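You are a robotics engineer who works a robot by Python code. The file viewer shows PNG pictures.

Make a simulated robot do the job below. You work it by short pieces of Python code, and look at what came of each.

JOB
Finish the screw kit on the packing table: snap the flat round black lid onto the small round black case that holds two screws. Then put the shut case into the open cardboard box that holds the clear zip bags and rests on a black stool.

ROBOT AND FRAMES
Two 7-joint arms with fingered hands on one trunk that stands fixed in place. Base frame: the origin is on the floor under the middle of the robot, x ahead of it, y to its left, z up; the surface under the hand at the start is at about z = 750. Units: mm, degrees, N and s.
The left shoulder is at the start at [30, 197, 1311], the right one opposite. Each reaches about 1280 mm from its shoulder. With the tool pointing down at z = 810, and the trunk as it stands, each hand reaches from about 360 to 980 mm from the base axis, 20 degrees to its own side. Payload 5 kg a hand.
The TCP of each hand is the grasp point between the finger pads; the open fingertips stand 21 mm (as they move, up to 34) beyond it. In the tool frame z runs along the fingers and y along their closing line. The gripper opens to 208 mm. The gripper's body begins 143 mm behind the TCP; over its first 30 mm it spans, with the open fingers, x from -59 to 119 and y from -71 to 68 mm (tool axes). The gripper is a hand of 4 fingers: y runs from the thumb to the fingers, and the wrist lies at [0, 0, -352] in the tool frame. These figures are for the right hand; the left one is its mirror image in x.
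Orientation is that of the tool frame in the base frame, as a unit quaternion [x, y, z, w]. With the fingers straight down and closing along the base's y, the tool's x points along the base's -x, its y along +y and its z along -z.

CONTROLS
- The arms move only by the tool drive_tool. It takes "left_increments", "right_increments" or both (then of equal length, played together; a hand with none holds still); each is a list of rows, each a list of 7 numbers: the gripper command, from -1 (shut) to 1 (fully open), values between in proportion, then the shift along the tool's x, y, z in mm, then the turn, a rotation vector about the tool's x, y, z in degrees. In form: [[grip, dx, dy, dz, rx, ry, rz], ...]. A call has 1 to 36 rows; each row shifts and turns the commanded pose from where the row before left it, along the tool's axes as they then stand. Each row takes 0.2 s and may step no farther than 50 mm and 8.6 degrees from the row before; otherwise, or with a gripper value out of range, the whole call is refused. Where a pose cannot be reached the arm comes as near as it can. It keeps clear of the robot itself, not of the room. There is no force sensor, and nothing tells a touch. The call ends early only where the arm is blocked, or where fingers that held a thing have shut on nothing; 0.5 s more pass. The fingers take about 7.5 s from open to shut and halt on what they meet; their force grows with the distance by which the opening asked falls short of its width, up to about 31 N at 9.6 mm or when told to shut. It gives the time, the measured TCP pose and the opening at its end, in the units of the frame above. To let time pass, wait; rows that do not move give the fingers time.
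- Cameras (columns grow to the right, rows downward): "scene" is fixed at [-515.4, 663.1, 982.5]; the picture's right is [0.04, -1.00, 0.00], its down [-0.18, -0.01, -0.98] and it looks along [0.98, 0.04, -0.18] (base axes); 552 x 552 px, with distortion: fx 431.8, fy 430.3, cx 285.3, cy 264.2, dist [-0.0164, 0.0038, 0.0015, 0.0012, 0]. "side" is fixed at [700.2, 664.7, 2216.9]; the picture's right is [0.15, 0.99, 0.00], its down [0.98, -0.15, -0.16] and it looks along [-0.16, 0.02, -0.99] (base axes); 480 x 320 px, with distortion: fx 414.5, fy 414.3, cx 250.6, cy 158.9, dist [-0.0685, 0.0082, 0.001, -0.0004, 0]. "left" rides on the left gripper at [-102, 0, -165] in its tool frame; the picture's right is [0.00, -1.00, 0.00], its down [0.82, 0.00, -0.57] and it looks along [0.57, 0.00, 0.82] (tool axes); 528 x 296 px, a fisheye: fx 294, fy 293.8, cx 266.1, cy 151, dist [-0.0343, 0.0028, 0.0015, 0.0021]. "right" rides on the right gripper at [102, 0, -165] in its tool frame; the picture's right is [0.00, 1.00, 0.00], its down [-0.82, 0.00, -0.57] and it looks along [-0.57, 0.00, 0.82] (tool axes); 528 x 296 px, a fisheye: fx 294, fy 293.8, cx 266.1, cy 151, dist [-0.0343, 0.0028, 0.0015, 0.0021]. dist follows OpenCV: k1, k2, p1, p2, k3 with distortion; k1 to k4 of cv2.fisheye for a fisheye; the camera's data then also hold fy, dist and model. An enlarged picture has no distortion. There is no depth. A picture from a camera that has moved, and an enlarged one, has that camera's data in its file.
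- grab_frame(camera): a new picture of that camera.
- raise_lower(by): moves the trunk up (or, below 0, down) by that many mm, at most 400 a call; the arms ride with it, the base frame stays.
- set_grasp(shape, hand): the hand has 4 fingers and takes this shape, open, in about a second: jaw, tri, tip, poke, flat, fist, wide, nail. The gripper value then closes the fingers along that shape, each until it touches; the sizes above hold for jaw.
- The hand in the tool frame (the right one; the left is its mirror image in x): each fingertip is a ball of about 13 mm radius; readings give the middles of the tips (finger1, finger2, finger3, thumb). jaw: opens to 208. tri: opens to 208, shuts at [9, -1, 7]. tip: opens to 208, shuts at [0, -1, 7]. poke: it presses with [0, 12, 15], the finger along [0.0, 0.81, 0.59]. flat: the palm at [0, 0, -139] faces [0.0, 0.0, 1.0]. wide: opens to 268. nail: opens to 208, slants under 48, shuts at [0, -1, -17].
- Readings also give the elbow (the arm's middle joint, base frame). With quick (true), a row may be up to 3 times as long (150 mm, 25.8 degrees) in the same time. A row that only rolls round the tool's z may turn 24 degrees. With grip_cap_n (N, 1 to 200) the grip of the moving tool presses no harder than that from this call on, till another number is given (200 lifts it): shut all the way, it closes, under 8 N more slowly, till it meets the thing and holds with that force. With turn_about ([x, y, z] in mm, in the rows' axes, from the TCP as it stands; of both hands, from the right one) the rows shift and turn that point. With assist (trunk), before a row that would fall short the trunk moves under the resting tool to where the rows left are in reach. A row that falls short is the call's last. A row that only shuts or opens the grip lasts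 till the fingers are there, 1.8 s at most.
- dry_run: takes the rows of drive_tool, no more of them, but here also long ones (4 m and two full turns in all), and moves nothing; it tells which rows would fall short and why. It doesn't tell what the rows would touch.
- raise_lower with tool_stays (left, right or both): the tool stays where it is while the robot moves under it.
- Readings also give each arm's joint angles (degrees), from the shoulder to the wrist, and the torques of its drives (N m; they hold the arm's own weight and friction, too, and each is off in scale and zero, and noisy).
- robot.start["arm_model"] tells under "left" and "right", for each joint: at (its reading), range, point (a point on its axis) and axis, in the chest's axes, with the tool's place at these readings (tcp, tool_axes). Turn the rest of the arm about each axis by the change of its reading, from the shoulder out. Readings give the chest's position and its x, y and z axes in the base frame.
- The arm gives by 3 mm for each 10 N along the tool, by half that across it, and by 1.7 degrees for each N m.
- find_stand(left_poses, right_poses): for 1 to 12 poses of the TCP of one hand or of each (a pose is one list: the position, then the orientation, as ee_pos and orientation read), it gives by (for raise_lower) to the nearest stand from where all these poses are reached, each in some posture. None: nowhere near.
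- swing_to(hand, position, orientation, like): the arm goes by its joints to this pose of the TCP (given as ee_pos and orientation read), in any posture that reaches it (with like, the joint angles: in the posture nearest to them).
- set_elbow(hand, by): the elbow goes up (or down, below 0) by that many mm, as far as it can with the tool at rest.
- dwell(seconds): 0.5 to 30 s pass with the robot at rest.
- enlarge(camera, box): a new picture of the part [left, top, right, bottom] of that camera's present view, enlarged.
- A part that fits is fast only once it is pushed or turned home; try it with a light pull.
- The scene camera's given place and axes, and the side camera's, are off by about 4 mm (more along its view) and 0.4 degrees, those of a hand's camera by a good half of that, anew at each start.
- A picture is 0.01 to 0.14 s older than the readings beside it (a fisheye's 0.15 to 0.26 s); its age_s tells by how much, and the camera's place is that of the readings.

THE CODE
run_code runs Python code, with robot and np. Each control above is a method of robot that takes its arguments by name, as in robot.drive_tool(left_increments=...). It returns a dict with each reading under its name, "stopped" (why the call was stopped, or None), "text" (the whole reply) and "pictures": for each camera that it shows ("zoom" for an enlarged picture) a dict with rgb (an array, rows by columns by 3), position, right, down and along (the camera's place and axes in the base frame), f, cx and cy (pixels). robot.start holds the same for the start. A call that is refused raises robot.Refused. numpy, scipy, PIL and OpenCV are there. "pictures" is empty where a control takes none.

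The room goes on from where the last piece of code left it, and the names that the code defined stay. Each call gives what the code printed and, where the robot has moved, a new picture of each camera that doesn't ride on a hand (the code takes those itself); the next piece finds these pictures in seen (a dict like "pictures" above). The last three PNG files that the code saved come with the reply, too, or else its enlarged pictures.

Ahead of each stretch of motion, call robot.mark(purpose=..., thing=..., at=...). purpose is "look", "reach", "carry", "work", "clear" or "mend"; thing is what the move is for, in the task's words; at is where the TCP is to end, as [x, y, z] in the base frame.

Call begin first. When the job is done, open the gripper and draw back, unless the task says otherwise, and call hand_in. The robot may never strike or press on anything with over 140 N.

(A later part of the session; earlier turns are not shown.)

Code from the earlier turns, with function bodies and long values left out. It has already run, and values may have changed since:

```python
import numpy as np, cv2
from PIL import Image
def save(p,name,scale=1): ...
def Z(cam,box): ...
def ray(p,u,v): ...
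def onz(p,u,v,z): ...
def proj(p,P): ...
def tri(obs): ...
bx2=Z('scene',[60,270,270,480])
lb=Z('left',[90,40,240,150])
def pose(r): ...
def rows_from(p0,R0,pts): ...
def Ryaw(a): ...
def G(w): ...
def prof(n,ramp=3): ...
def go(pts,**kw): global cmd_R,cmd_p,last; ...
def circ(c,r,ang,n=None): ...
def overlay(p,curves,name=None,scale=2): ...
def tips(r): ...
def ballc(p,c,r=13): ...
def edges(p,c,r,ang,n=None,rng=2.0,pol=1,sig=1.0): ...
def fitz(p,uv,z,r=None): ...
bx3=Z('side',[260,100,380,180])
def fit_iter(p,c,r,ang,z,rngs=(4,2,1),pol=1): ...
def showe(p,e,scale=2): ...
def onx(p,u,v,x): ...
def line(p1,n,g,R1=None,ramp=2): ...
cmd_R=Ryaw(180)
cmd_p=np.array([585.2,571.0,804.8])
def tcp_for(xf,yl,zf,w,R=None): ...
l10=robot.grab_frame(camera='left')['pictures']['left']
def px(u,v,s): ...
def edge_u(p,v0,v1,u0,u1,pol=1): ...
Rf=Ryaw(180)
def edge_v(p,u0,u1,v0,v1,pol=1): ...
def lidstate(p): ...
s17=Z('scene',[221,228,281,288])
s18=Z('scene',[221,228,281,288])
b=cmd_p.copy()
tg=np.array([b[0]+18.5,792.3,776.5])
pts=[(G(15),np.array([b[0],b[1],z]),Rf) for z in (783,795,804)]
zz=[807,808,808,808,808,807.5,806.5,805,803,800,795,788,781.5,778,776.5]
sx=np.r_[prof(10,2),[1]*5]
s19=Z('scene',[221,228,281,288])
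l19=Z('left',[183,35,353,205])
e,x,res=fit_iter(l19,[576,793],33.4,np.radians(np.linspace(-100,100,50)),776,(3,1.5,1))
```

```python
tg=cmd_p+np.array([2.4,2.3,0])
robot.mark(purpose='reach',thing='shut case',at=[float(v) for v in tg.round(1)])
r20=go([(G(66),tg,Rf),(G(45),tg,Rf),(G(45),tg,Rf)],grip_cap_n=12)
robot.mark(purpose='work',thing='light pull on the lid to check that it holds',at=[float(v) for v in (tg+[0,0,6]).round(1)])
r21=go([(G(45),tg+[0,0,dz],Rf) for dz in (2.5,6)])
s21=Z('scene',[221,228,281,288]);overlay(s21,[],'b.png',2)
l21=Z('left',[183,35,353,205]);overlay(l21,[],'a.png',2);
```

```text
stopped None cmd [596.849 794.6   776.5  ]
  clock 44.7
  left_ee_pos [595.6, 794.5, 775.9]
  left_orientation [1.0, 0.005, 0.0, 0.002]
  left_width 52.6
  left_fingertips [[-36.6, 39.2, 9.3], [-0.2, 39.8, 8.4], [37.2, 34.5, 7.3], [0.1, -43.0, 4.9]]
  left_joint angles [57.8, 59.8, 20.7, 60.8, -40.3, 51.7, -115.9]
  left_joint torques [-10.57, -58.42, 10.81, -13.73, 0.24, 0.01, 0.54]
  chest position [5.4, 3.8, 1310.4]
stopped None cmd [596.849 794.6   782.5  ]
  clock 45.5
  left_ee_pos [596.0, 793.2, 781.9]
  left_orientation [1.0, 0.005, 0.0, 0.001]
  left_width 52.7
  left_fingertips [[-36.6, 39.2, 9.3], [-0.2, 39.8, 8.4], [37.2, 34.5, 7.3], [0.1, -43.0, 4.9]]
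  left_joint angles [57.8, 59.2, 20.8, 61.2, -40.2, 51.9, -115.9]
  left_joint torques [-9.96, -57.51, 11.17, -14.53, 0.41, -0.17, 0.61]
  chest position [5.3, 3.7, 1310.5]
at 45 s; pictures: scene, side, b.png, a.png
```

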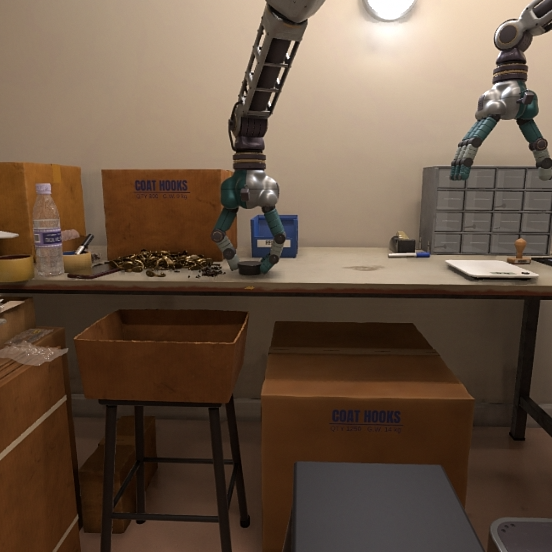

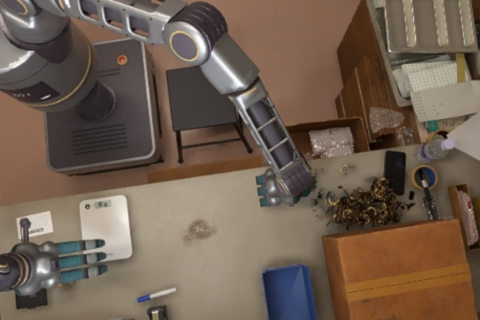

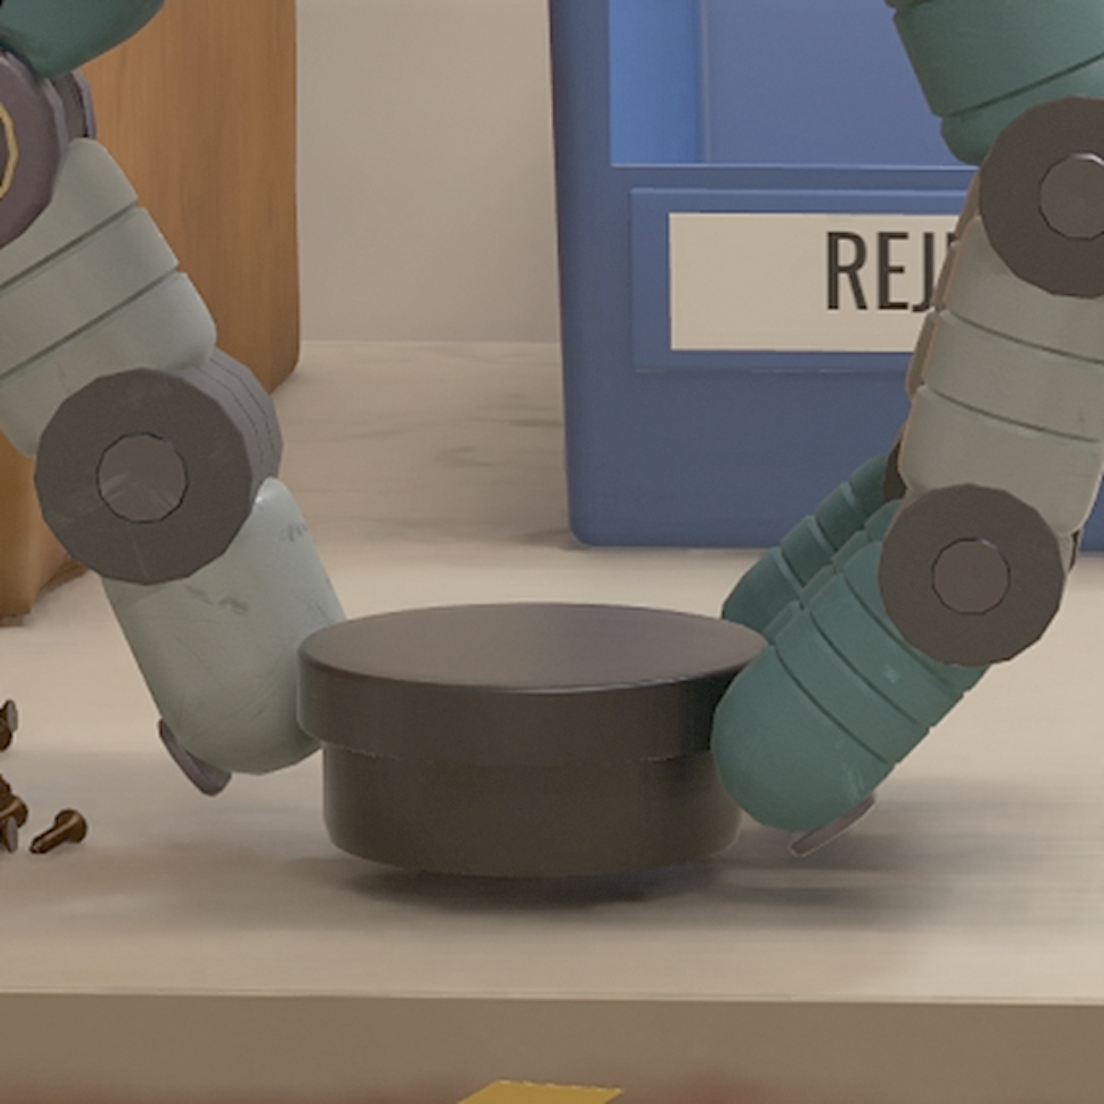

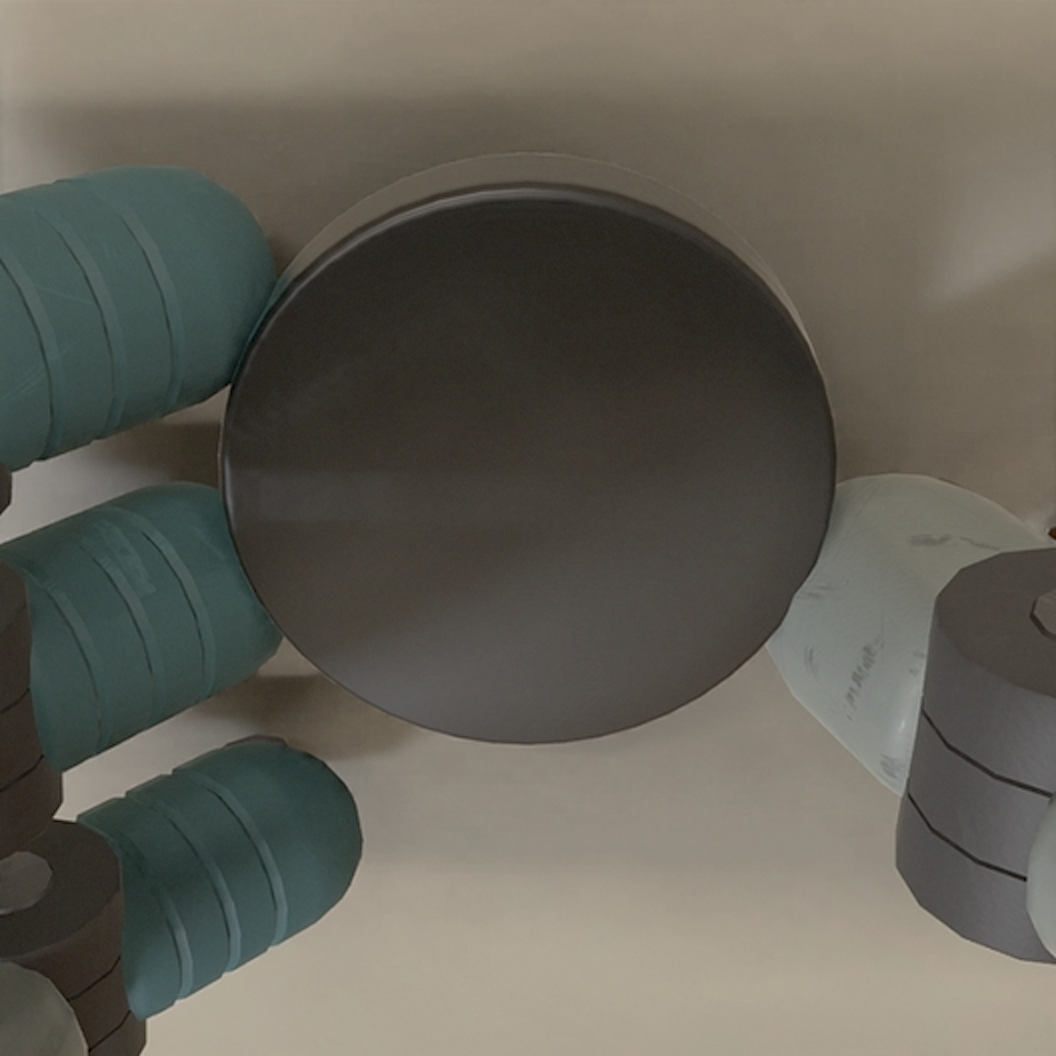

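```python
for nm,u,v,z in (('rim corner in',108,236,652),('near rim in',330,195,652),('near rim in2',600,161,652),('left rim in',122,370,652),('left rim in2',138,515,652),('far corner',800,143,652),('floor c',130,286,518),('floor n',390,255,518),('floor l',153,512,518),('stack a',392,252,530),('stack b',420,442,530),('stack c',711,216,530),('stack d',750,343,530),('bag',294,458,520),('bag',398,421,520),('table',300,494,750),('table',800,418,750)):
    print(nm,onz(bx3,u/2,v/2,z))
print('box bottom',onx(bx2,400/1.5,514/1.5,358),'rim',onx(bx2,400/1.5,283/1.5,348))
print('stack corner',tri([(bx3,392/2,252/2),(lb,588/2,609/2)]))
hs=Z('scene',[190,150,320,280]);overlay(hs,[],'a.png',2)
sb=Z('side',[280,110,370,170]);overlay(sb,[],'b.png',2);
```

```text
rim corner in [346.658 809.359 652.   ]
near rim in [342.89  920.096 652.   ]
near rim in2 [ 346.165 1053.913  652.   ]
left rim in [413.491 805.34  652.   ]
left rim in2 [484.874 801.456 652.   ]
far corner [ 352.166 1152.626  652.   ]
floor c [344.923 828.884 518.   ]
floor n [349.315 967.78  518.   ]
floor l [466.065 821.181 518.   ]
stack a [350.361 966.962 530.   ]
stack b [452.498 963.659 530.   ]
stack c [ 356.81 1136.58  530.  ]
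stack d [ 426.995 1143.788  530.   ]
bag [449.358 898.683 520.   ]
bag [438.259 955.987 520.   ]
table [500.034 866.844 750.   ]
table [ 500.168 1097.068  750.   ]
box bottom [358.    974.008 514.855] rim [348.    963.409 656.064]
stack corner (array([347.972, 969.436, 517.471]), [0.3, 0.3])
at 45 s; pictures: a.png, b.png
```

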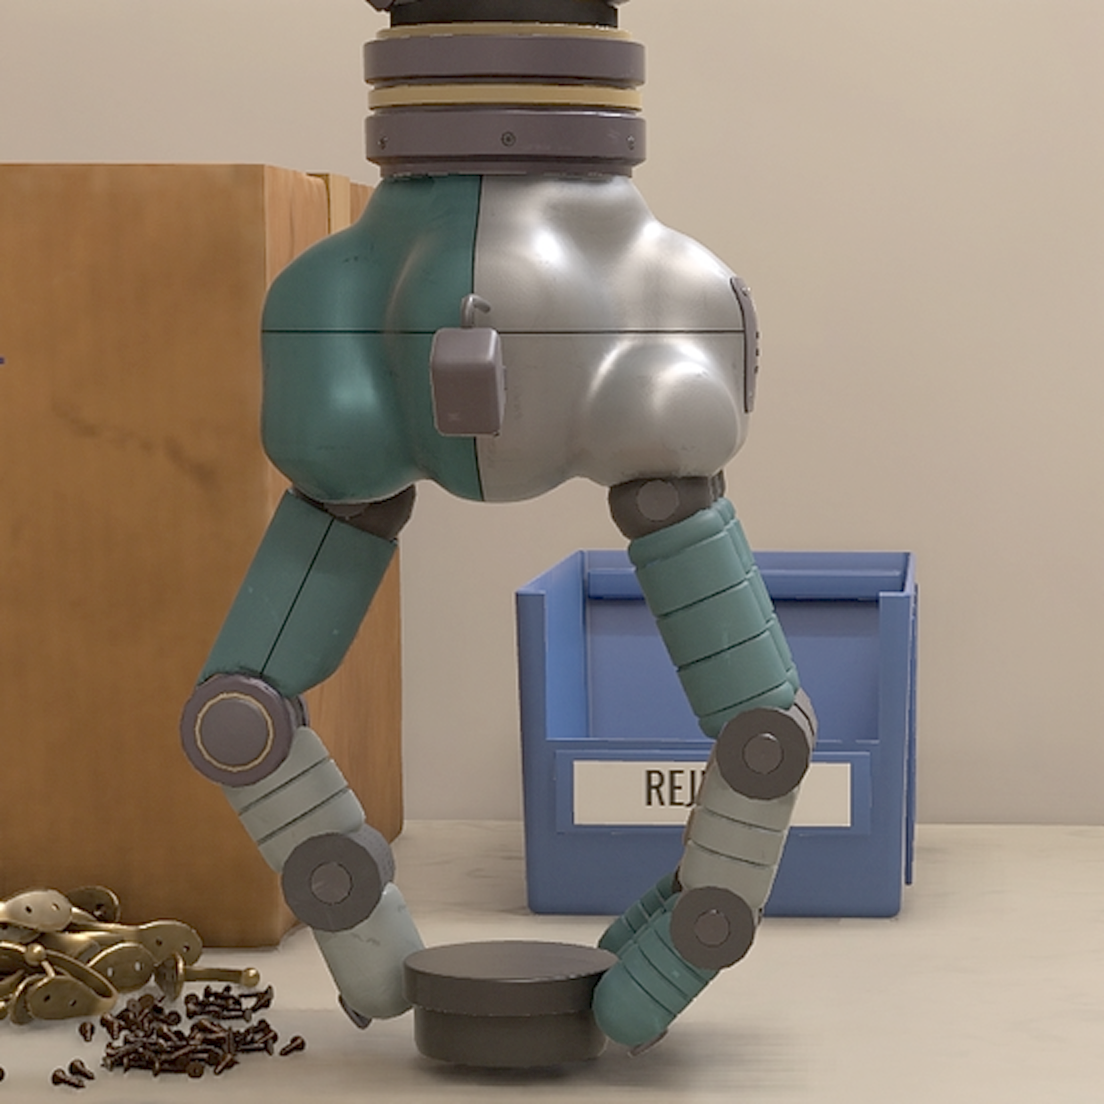

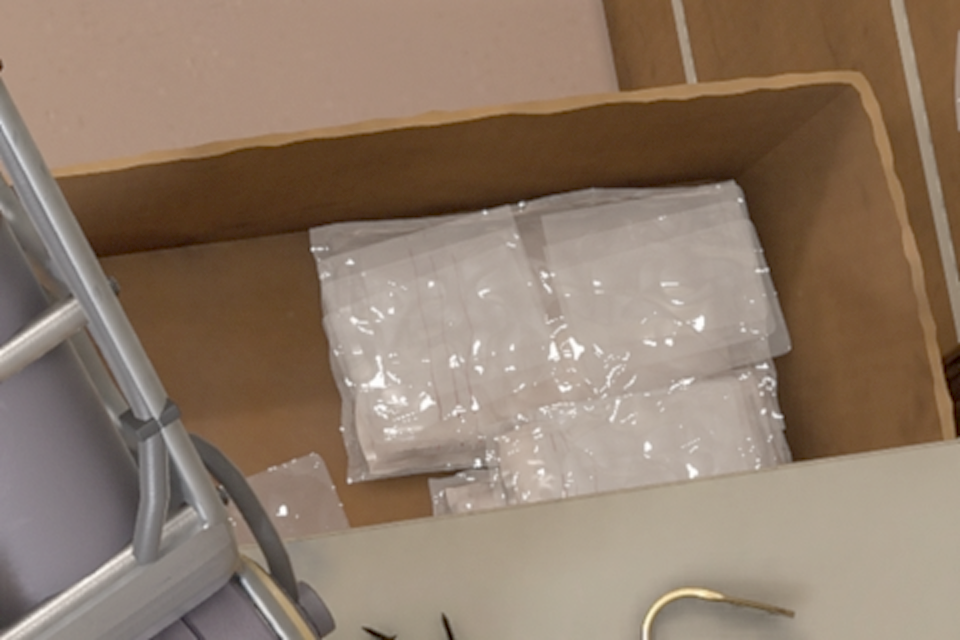

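```python
b=cmd_p.copy();tg=np.array([422,915,790.])
ctrl=np.array([b,b+[-5,0,55],[430,900,835],tg])
def bez(c,t): return (1-t)**3*c[0]+3*(1-t)**2*t*c[1]+3*(1-t)*t*t*c[2]+t**3*c[3]
pts=[(G(45),bez(ctrl,t),Rf) for t in prof(13,2)]
print(np.array([p[1] for p in pts]).round(0))
print(robot.dry_run(left_increments=rows_from(cmd_p,cmd_R,pts+[(G(45),np.array([422,915,z]),Rf) for z in (700,620,560,535)]))['text'])
robot.mark(purpose='carry',thing='shut case',at=[422,915,790])
r22=go(pts)
l22=robot.grab_frame(camera='left')['pictures']['left'];overlay(l22,[],'a.png',2)
s22=Z('scene',[60,150,330,420]);overlay(s22,[],'b.png',2);
```

```text
[[596. 795. 787.]
 [592. 797. 796.]
 [580. 804. 807.]
 [564. 814. 815.]
 [544. 827. 820.]
 [522. 842. 823.]
 [499. 857. 824.]
 [477. 872. 822.]
 [457. 887. 817.]
 [440. 899. 810.]
 [428. 909. 801.]
 [423. 913. 794.]
 [422. 915. 790.]]
every row is in reach
left fingertips at the last pose, as now bent (base frame): [[384.0, 875.0, 526.0], [421.0, 874.0, 526.0], [458.0, 880.0, 528.0], [421.0, 957.0, 530.0]]
stopped None cmd [422. 915. 790.]
  clock 48.5
  left_ee_pos [419.2, 914.8, 789.0]
  left_orientation [1.0, 0.005, 0.0, 0.002]
  left_width 52.6
  left_fingertips [[-36.6, 39.2, 9.3], [-0.2, 39.8, 8.4], [37.2, 34.5, 7.3], [0.1, -43.0, 4.9]]
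  left_joint angles [74.0, 55.6, 24.2, 63.1, -37.9, 50.9, -131.3]
  left_joint torques [-6.97, -58.57, 8.99, -13.96, 0.15, -0.1, 0.56]
  chest position [5.4, 5.1, 1310.4]
at 49 s; pictures: scene, side, a.png, b.png
```

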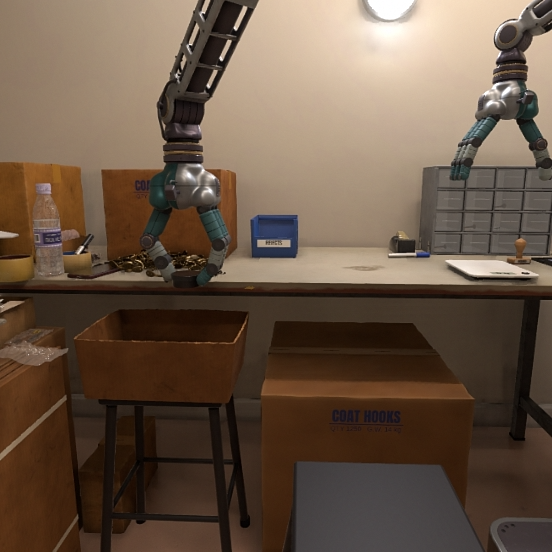

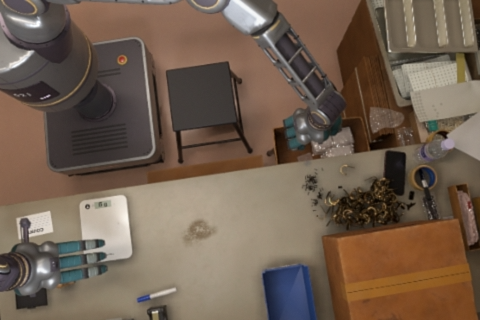

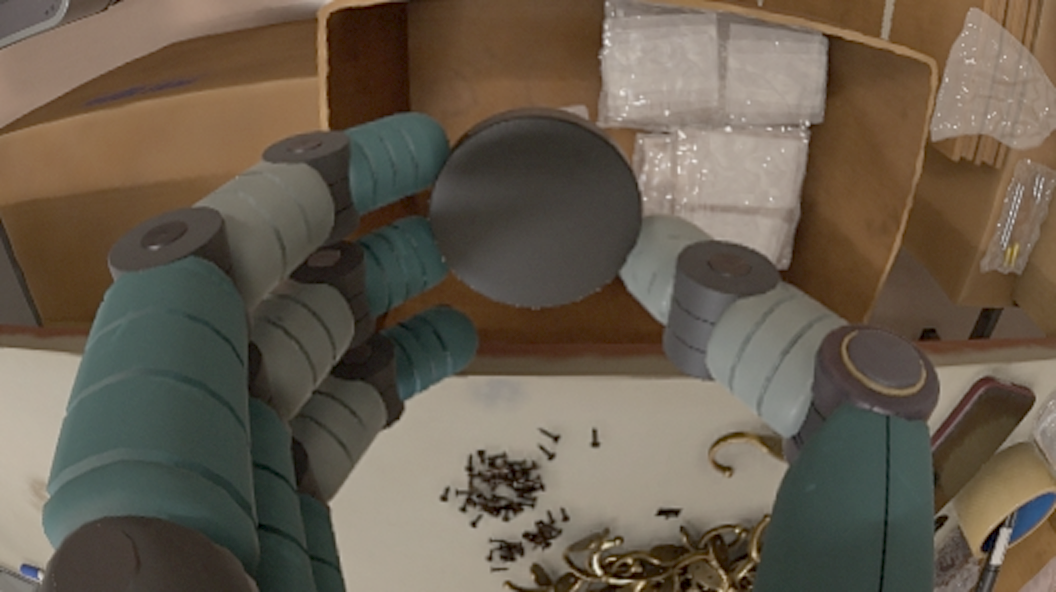

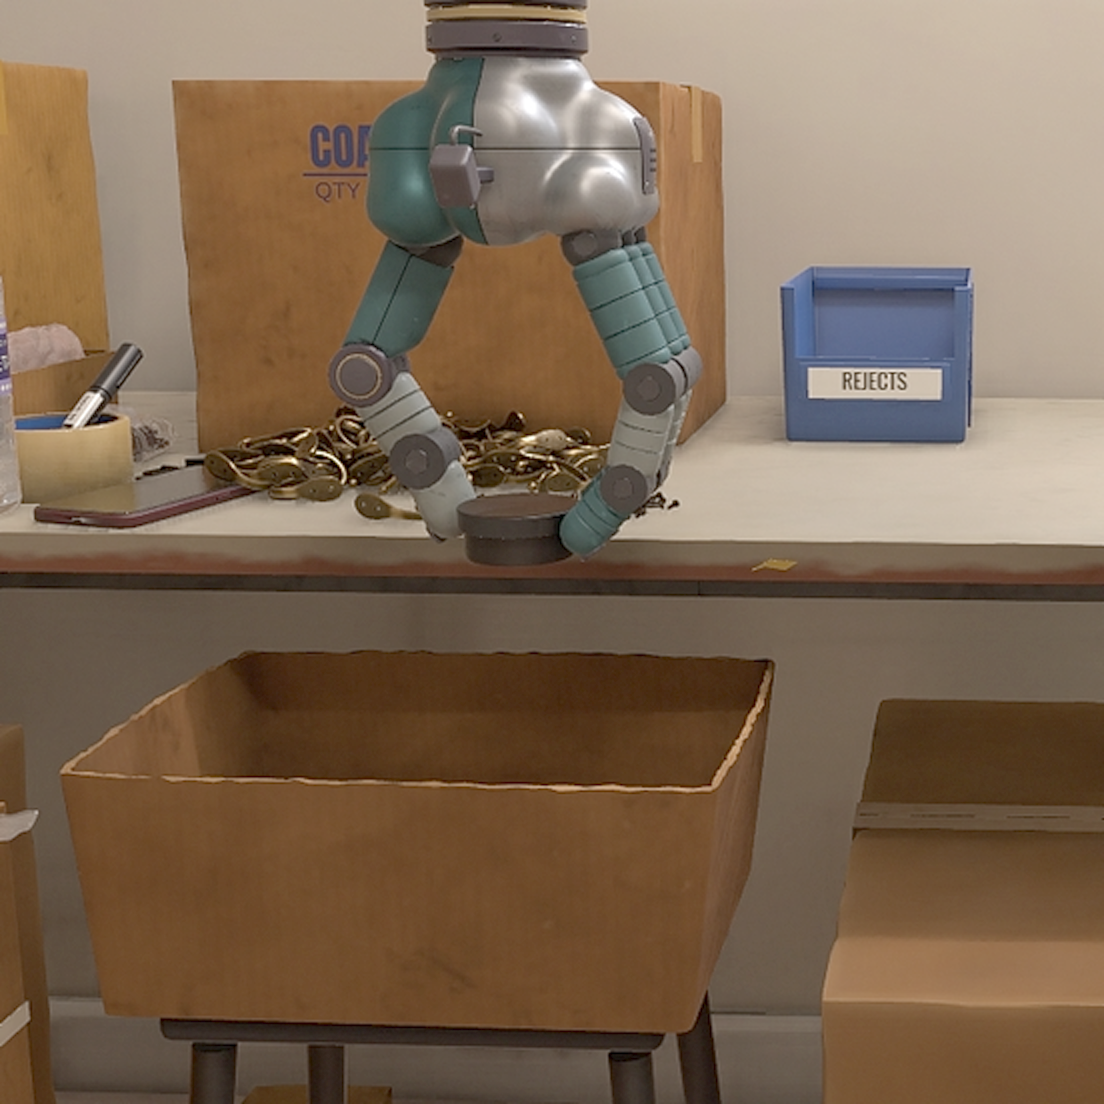

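```python
print('rim',onz(l22,329/2,100/2,652),onz(l22,328/2,20/2,652),'floor',onz(l22,408/2,60/2,515),'stack',onz(l22,600/2,60/2,520),'table',onz(l22,530/2,375/2,750))
l22b=Z('left',[190,0,340,80])
robot.mark(purpose='carry',thing='shut case',at=[422,915,690])
r23=robot.raise_lower(by=-100)
print(r23['text'])
l23b=Z('left',[160,0,360,100])
Image.fromarray(np.hstack([overlay(l22b,[],scale=1.5),overlay(l23b,[],scale=1.5)])).save('a.png')
```

```text
rim [396.304 801.991 652.   ] [350.942 805.537 652.   ] floor [402.785 818.447 515.   ] stack [401.853 962.405 520.   ] table [502.15  913.919 750.   ]
clock: 50.4
left_ee_pos: [419.8, 913.4, 691.2]
left_orientation: [1.0, 0.005, 0.0, 0.001]
left_width: 52.6
left_shape: jaw
left_fingertips: [[-36.6, 39.2, 9.3], [-0.2, 39.8, 8.4], [37.2, 34.5, 7.3], [0.1, -43.0, 4.9]]
left_joint angles: [74.3, 55.6, 24.9, 63.1, -38.7, 51.1, -130.9]
left_joint torques: [-5.2, -58.63, 11.23, -15.11, 0.16, -0.11, 0.63]
left_elbow: [159.6, 647.3, 1298.7]
right_ee_pos: [726.1, 106.3, 920.3]
right_orientation: [0.0, 1.0, -0.001, 0.0]
right_width: 207.9
right_shape: jaw
right_fingertips: [[37.0, 115.9, 9.7], [-0.7, 116.0, 9.6], [-37.0, 116.1, 8.9], [0.7, -119.3, 6.8]]
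right_joint angles: [-14.0, 55.7, 15.8, 80.8, -37.1, 59.3, -42.5]
right_joint torques: [-13.04, -60.77, 15.3, -25.09, -0.25, -0.78, 0.45]
right_elbow: [435.9, -173.4, 1471.2]
trunk travel left (down, up): [-64.0, 426.0]
chest position: [4.5, 3.0, 1210.4]
chest axes: [[1.0, 0.0, -0.0032], [0.0, 1.0, -0.0031], [0.0032, 0.0031, 1.0]]
at 51 s; pictures: scene, side, a.png
```

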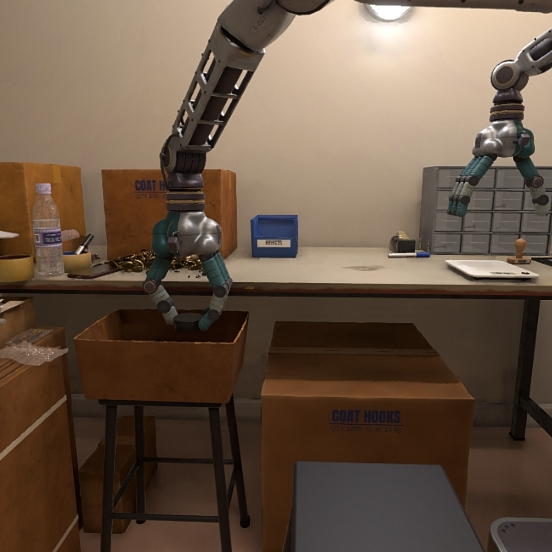

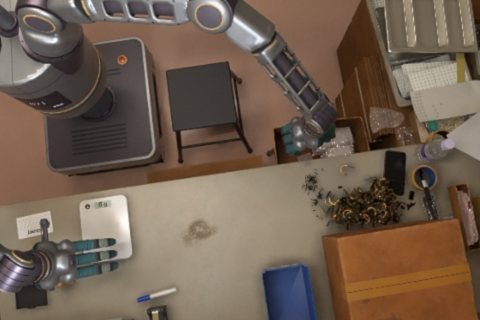

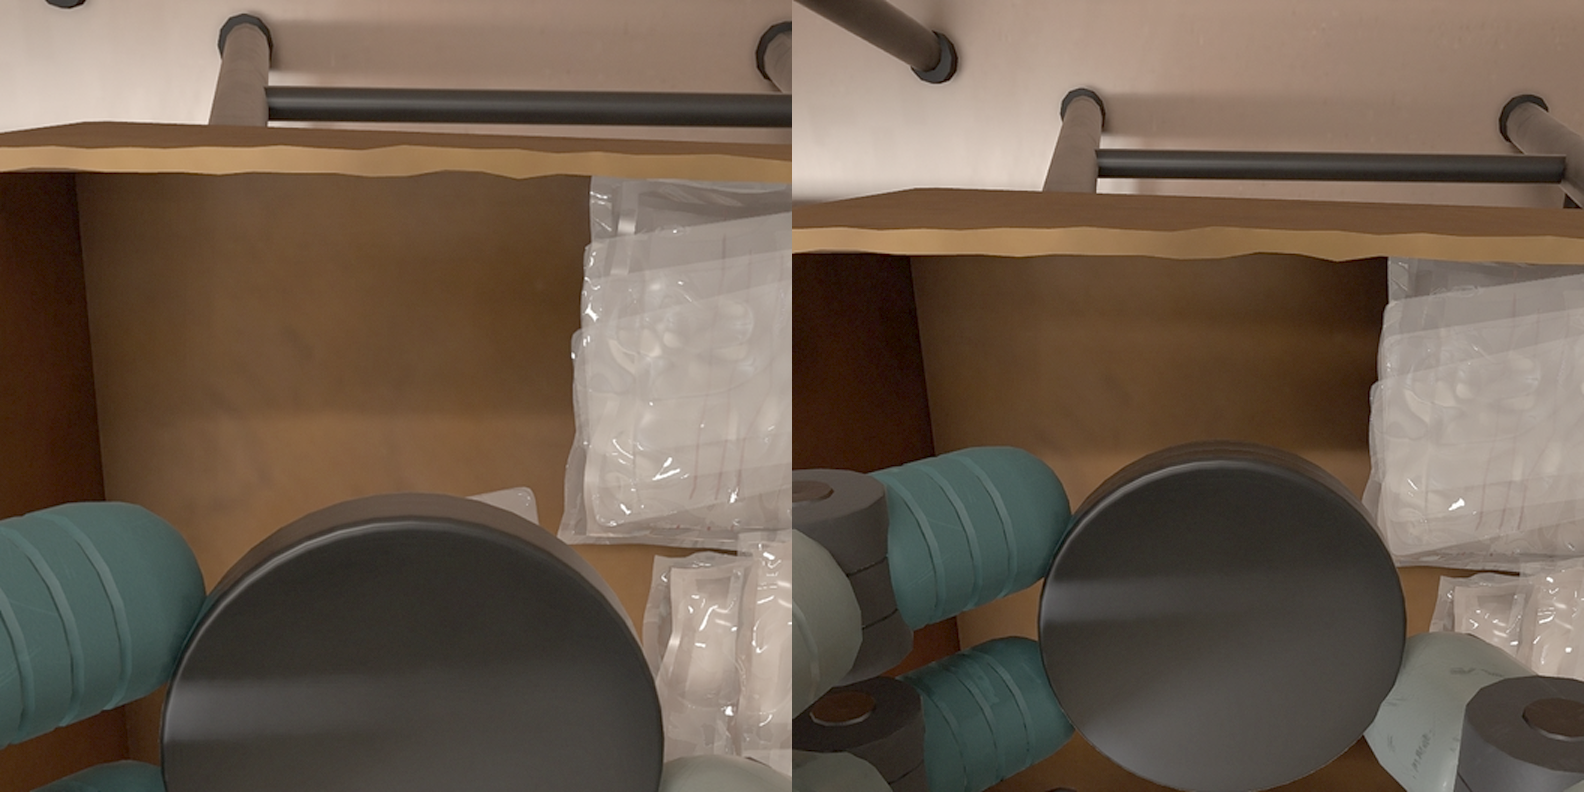

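```python
def o22(u,v): return (l22b,*px(u,v,1.5))
def o23(u,v): return (l23b,*px(u-792,v,1.5))
bx3c=dict(bx3);bx3c['position']=bx3['position']+np.array([2,-1.5,0])
def osd(u,v): return (bx3c,*px(u,v,2))
print('single bag',tri([o22(532,487),osd(399,420)]))
print('stack low corner',tri([o22(558,541),osd(419,443)]))
print('stack2 corner',tri([o22(655,556),o23(1441,576),osd(481,440)]),tri([o22(655,556),o23(1441,576)]))
print('bag corner a',tri([o22(585,243),o23(1385,306)]),'b',tri([o22(573,333),o23(1371,385)]))
print('glint',tri([o22(664,467),o23(1456,503)]))
for z in (510,515,520): print(z,'floor line',onz(*o22(92,350),z),onz(*o23(928,400),z),onz(*osd(141,400),z))
print('rim in',onz(*o23(1200,256),652),'wall foot',onz(*o23(1200,196),510))
print('box bottom',onx(bx2,400/1.5,514/1.5,347))
```

```text
single bag (array([439.078, 954.51 , 517.945]), [0.7, 0.7])
stack low corner (array([453.799, 962.483, 524.187]), [0.1, 0.1])
stack2 corner (array([457.634, 993.261, 527.545]), [0.6, 0.9, 0.8]) (array([455.585, 991.715, 532.95 ]), [0.6, 0.6])
bag corner a (array([363.564, 956.168, 581.322]), [1.0, 1.0]) b (array([386.549, 957.004, 564.127]), [0.7, 0.7])
glint (array([422.738, 987.37 , 554.969]), [0.3, 0.3])
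510 floor line [402.458 818.199 510.   ] [405.882 817.702 510.   ] [406.633 823.699 510.   ]
515 floor line [401.513 819.271 515.   ] [404.649 819.103 515.   ] [407.499 823.229 515.   ]
520 floor line [400.569 820.343 520.   ] [403.416 820.503 520.   ] [408.365 822.759 520.   ]
rim in [345.225 910.451 652.   ] wall foot [346.28  907.902 510.   ]
box bottom [347.    970.092 520.745]
at 51 s; pictures: none, as the robot has not moved
```

```python
cmd_p=cmd_p+np.array([0,0,-100.])
l23c=Z('left',[290,0,440,110]);overlay(l23c,[],'a.png',2)
save(sb,'b.png',2.5)
Image.fromarray(l10['rgb'][205:296,275:405]).resize((1040,728),Image.BICUBIC).save('c.png')
```

```text
at 51 s; pictures: a.png, b.png, c.png
```

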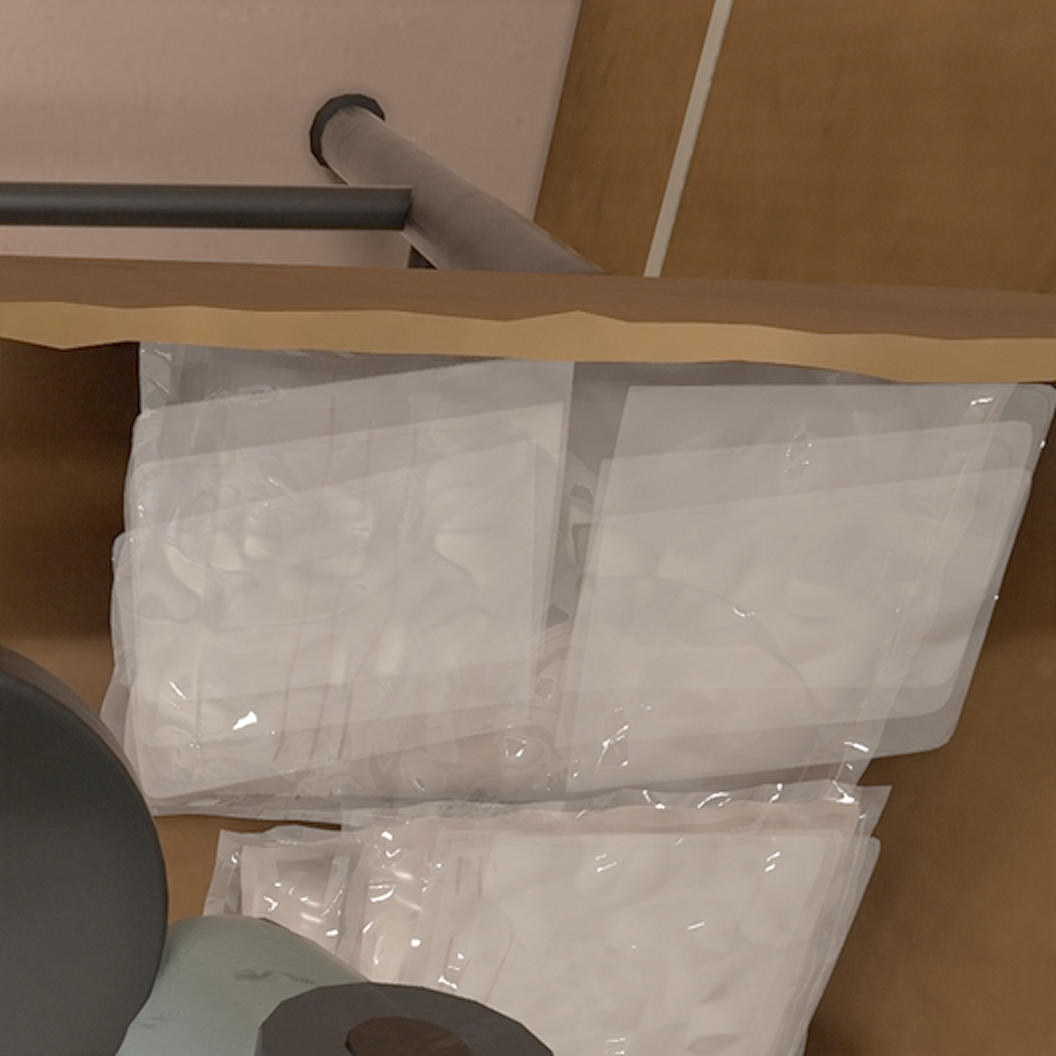

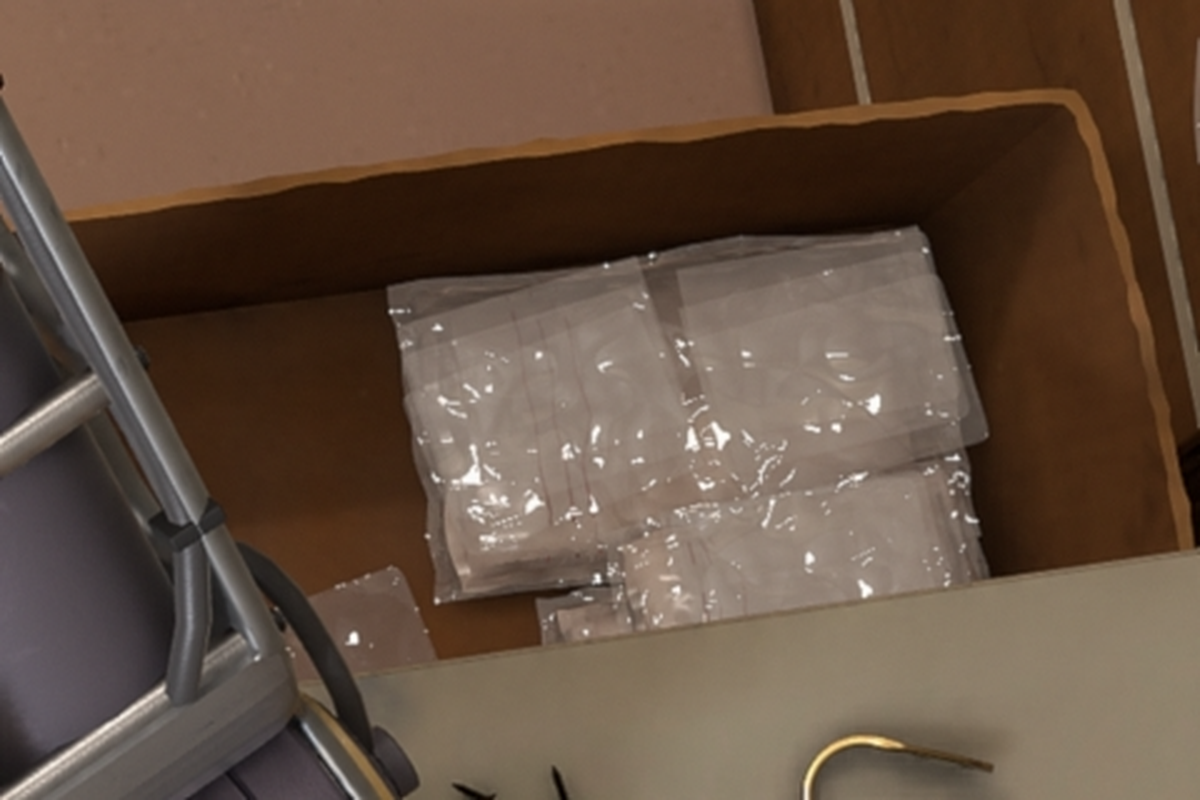

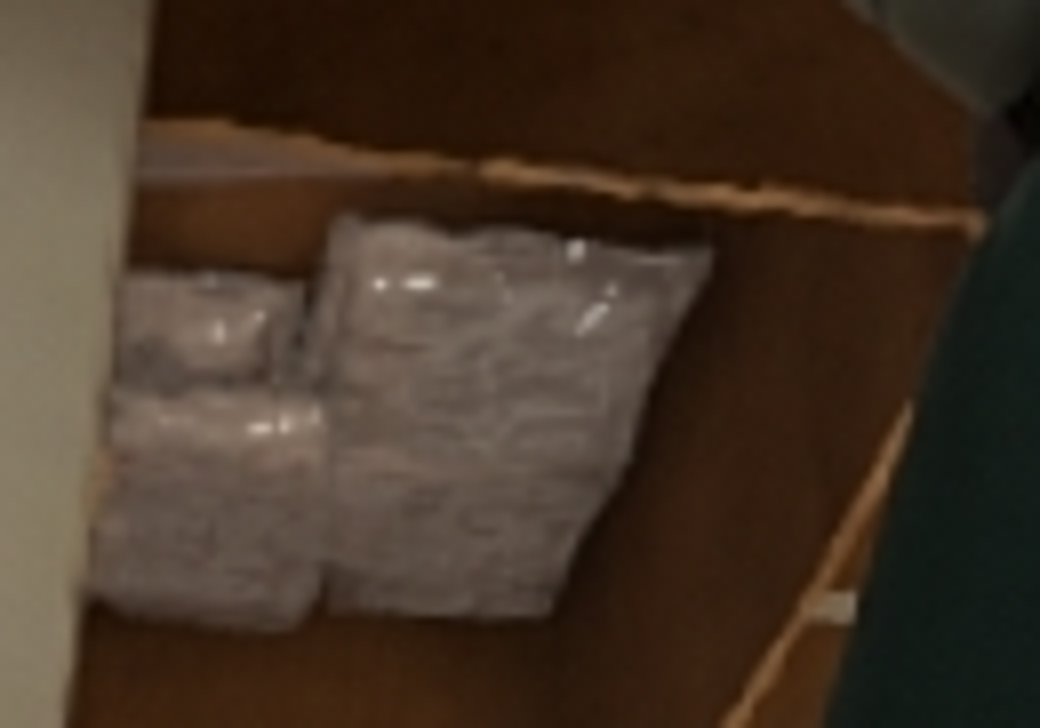

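```python
sbc=dict(sb);sbc['position']=bx3c['position']
def oc(u,v): return (l23c,*px(u,v,2))
def osb(u,v): return (sbc,*px(u,v,2.5))
def o10(u,v): a,b=px(u,v,8);return (l10,275+a,205+b)
print('c1',tri([oc(630,386),osb(676,270)]))
print('c2',tri([oc(950,748),osb(988,438)]))
print('c3',tri([oc(116,537),osb(405,396)]))
print('c4',tri([oc(562,402),osb(642,286)]))
print('pack2 corner',tri([oc(891,786),osb(965,448)]),tri([oc(341,812),osb(608,546)]))
print('pack1 corner',tri([o10(712,245),osb(388,287),(lb,588/2,609/2)]),tri([o10(335,213),osb(435,603),o22(558,541)]))
```

```text
c1 (array([ 363.639, 1052.24 ,  542.805]), [0.5, 0.5])
c2 (array([ 431.112, 1138.765,  543.049]), [0.2, 0.2])
c3 (array([390.778, 960.181, 546.598]), [0.9, 0.9])
c4 (array([ 366.724, 1041.109,  541.251]), [0.5, 0.5])
pack2 corner (array([ 435.758, 1127.087,  550.146]), [2.6, 2.6]) (array([ 446.864, 1014.72 ,  543.442]), [0.9, 0.9])
pack1 corner (array([350.541, 967.149, 520.926]), [0.8, 0.7, 1.2]) (array([454.097, 962.649, 524.843]), [1.1, 0.6, 0.5])
at 51 s; pictures: none, as the robot has not moved
```

```python
robot.mark(purpose='carry',thing='shut case',at=[422,911,545])
r24=go(line([423,911.5,574],9,G(45),ramp=3))
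l24=robot.grab_frame(camera='left')['pictures']['left'];overlay(l24,[],'a.png',2)
sd24=Z('side',[260,100,380,180]);overlay(sd24,[],'b.png',2.5)
s24=Z('scene',[120,250,270,400]);overlay(s24,[],'c.png',2);print(l24['position'])
```

```text
stopped None cmd [423.  911.5 574. ]
  clock 52.8
  left_ee_pos [421.1, 910.1, 573.4]
  left_orientation [1.0, 0.005, -0.001, 0.004]
  left_width 52.6
  left_fingertips [[-36.6, 39.2, 9.3], [-0.2, 39.8, 8.4], [37.2, 34.5, 7.3], [-1.2, -42.9, 6.2]]
  left_joint angles [72.9, 67.0, 22.6, 54.3, -39.7, 47.6, -132.4]
  left_joint torques [-7.07, -59.6, 9.48, -14.4, 0.0, 0.02, 0.57]
  chest position [3.9, 5.2, 1211.0]
[318.4 911.7 739.5]
at 53 s; pictures: scene, side, a.png, b.png, c.png
```

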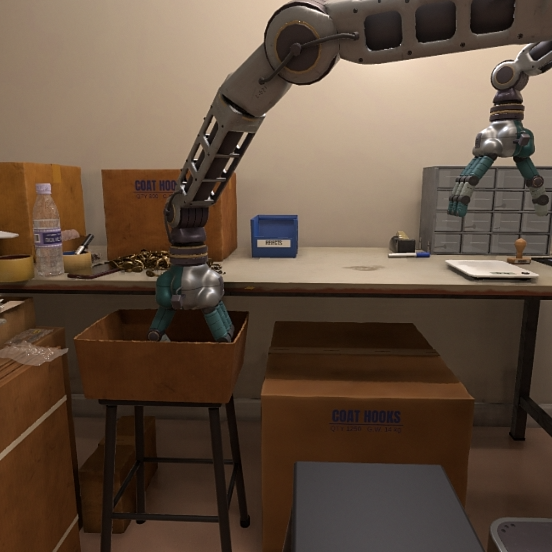

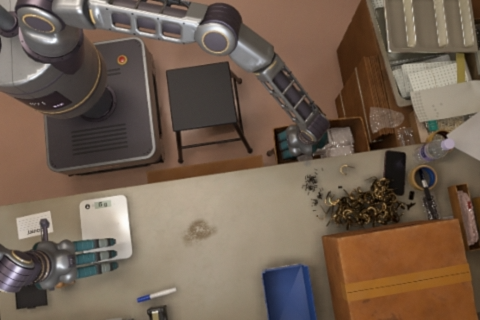

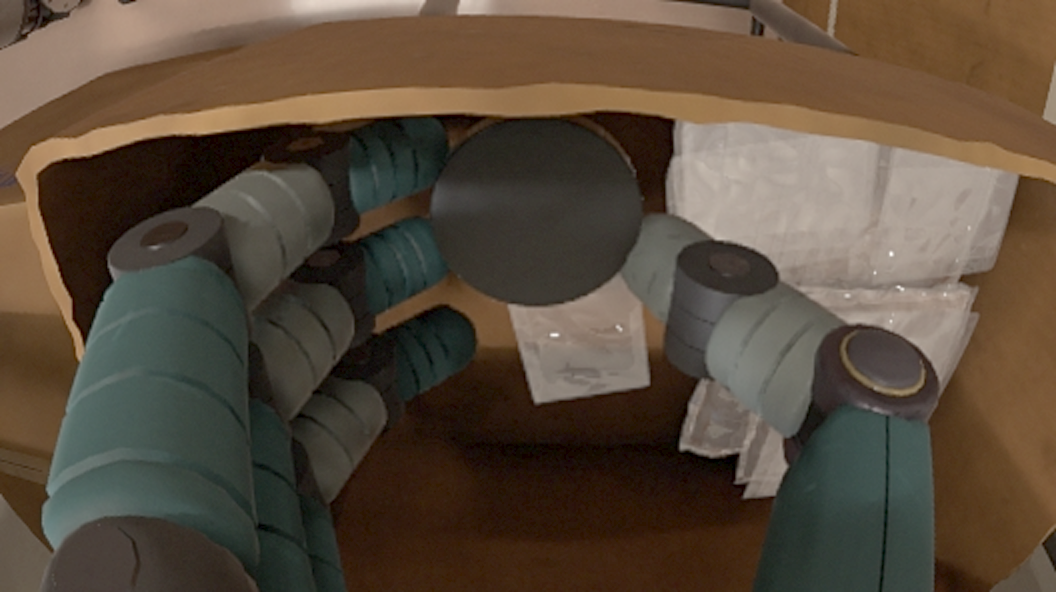

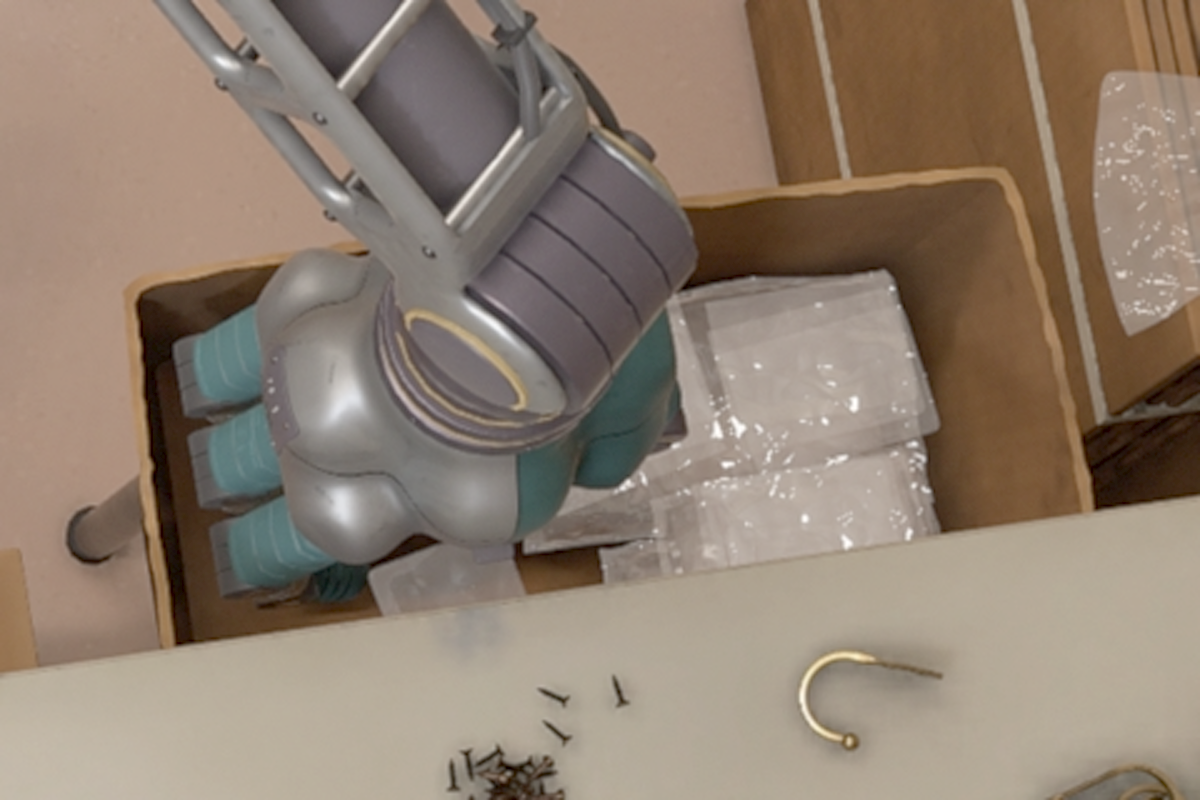

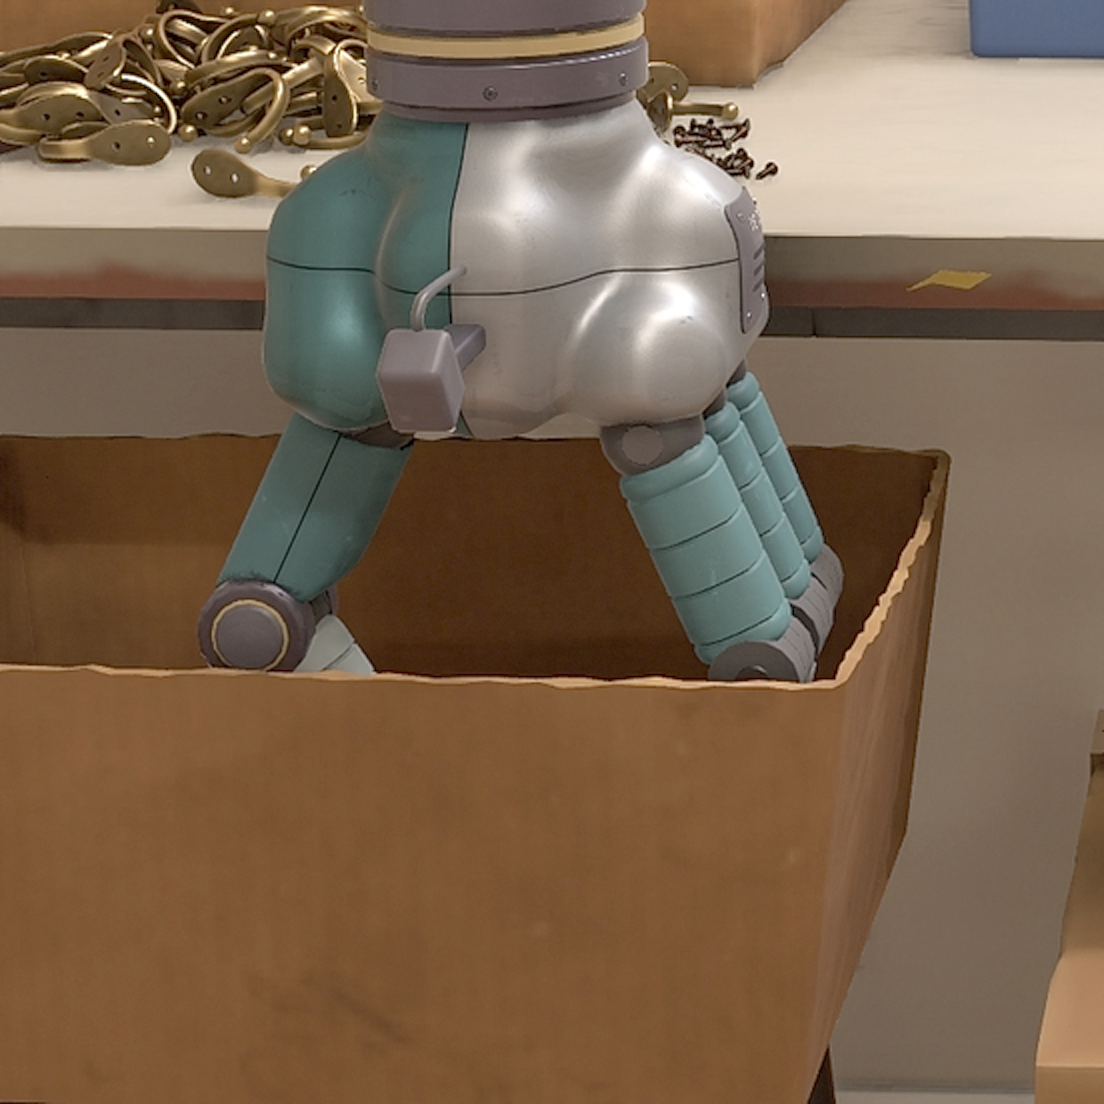

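```python
robot.mark(purpose='carry',thing='shut case',at=[423,911,544])
r25=go(line([423,911,544],6,G(45),ramp=2))
l25=robot.grab_frame(camera='left')['pictures']['left'];overlay(l25,[],'a.png',2)
sd25=Z('side',[260,100,380,180]);overlay(sd25,[],'b.png',2.5)
l25b=Z('left',[183,55,383,255]);overlay(l25b,[],'c.png',2);print(l25['position'])
```

```text
stopped None cmd [423. 911. 544.]
  clock 54.3
  left_ee_pos [421.7, 910.4, 543.5]
  left_orientation [1.0, 0.004, -0.001, 0.004]
  left_width 52.6
  left_fingertips [[-36.6, 39.2, 9.3], [-0.2, 39.8, 8.4], [37.2, 34.5, 7.3], [-1.2, -42.9, 6.2]]
  left_joint angles [72.3, 70.5, 22.3, 50.3, -39.7, 47.6, -133.4]
  left_joint torques [-6.09, -55.51, 8.15, -12.58, 0.02, -0.3, 0.62]
  chest position [4.7, 3.3, 1210.9]
[321.5 911.2 709.2]
at 54 s; pictures: scene, side, a.png, b.png, c.png
```

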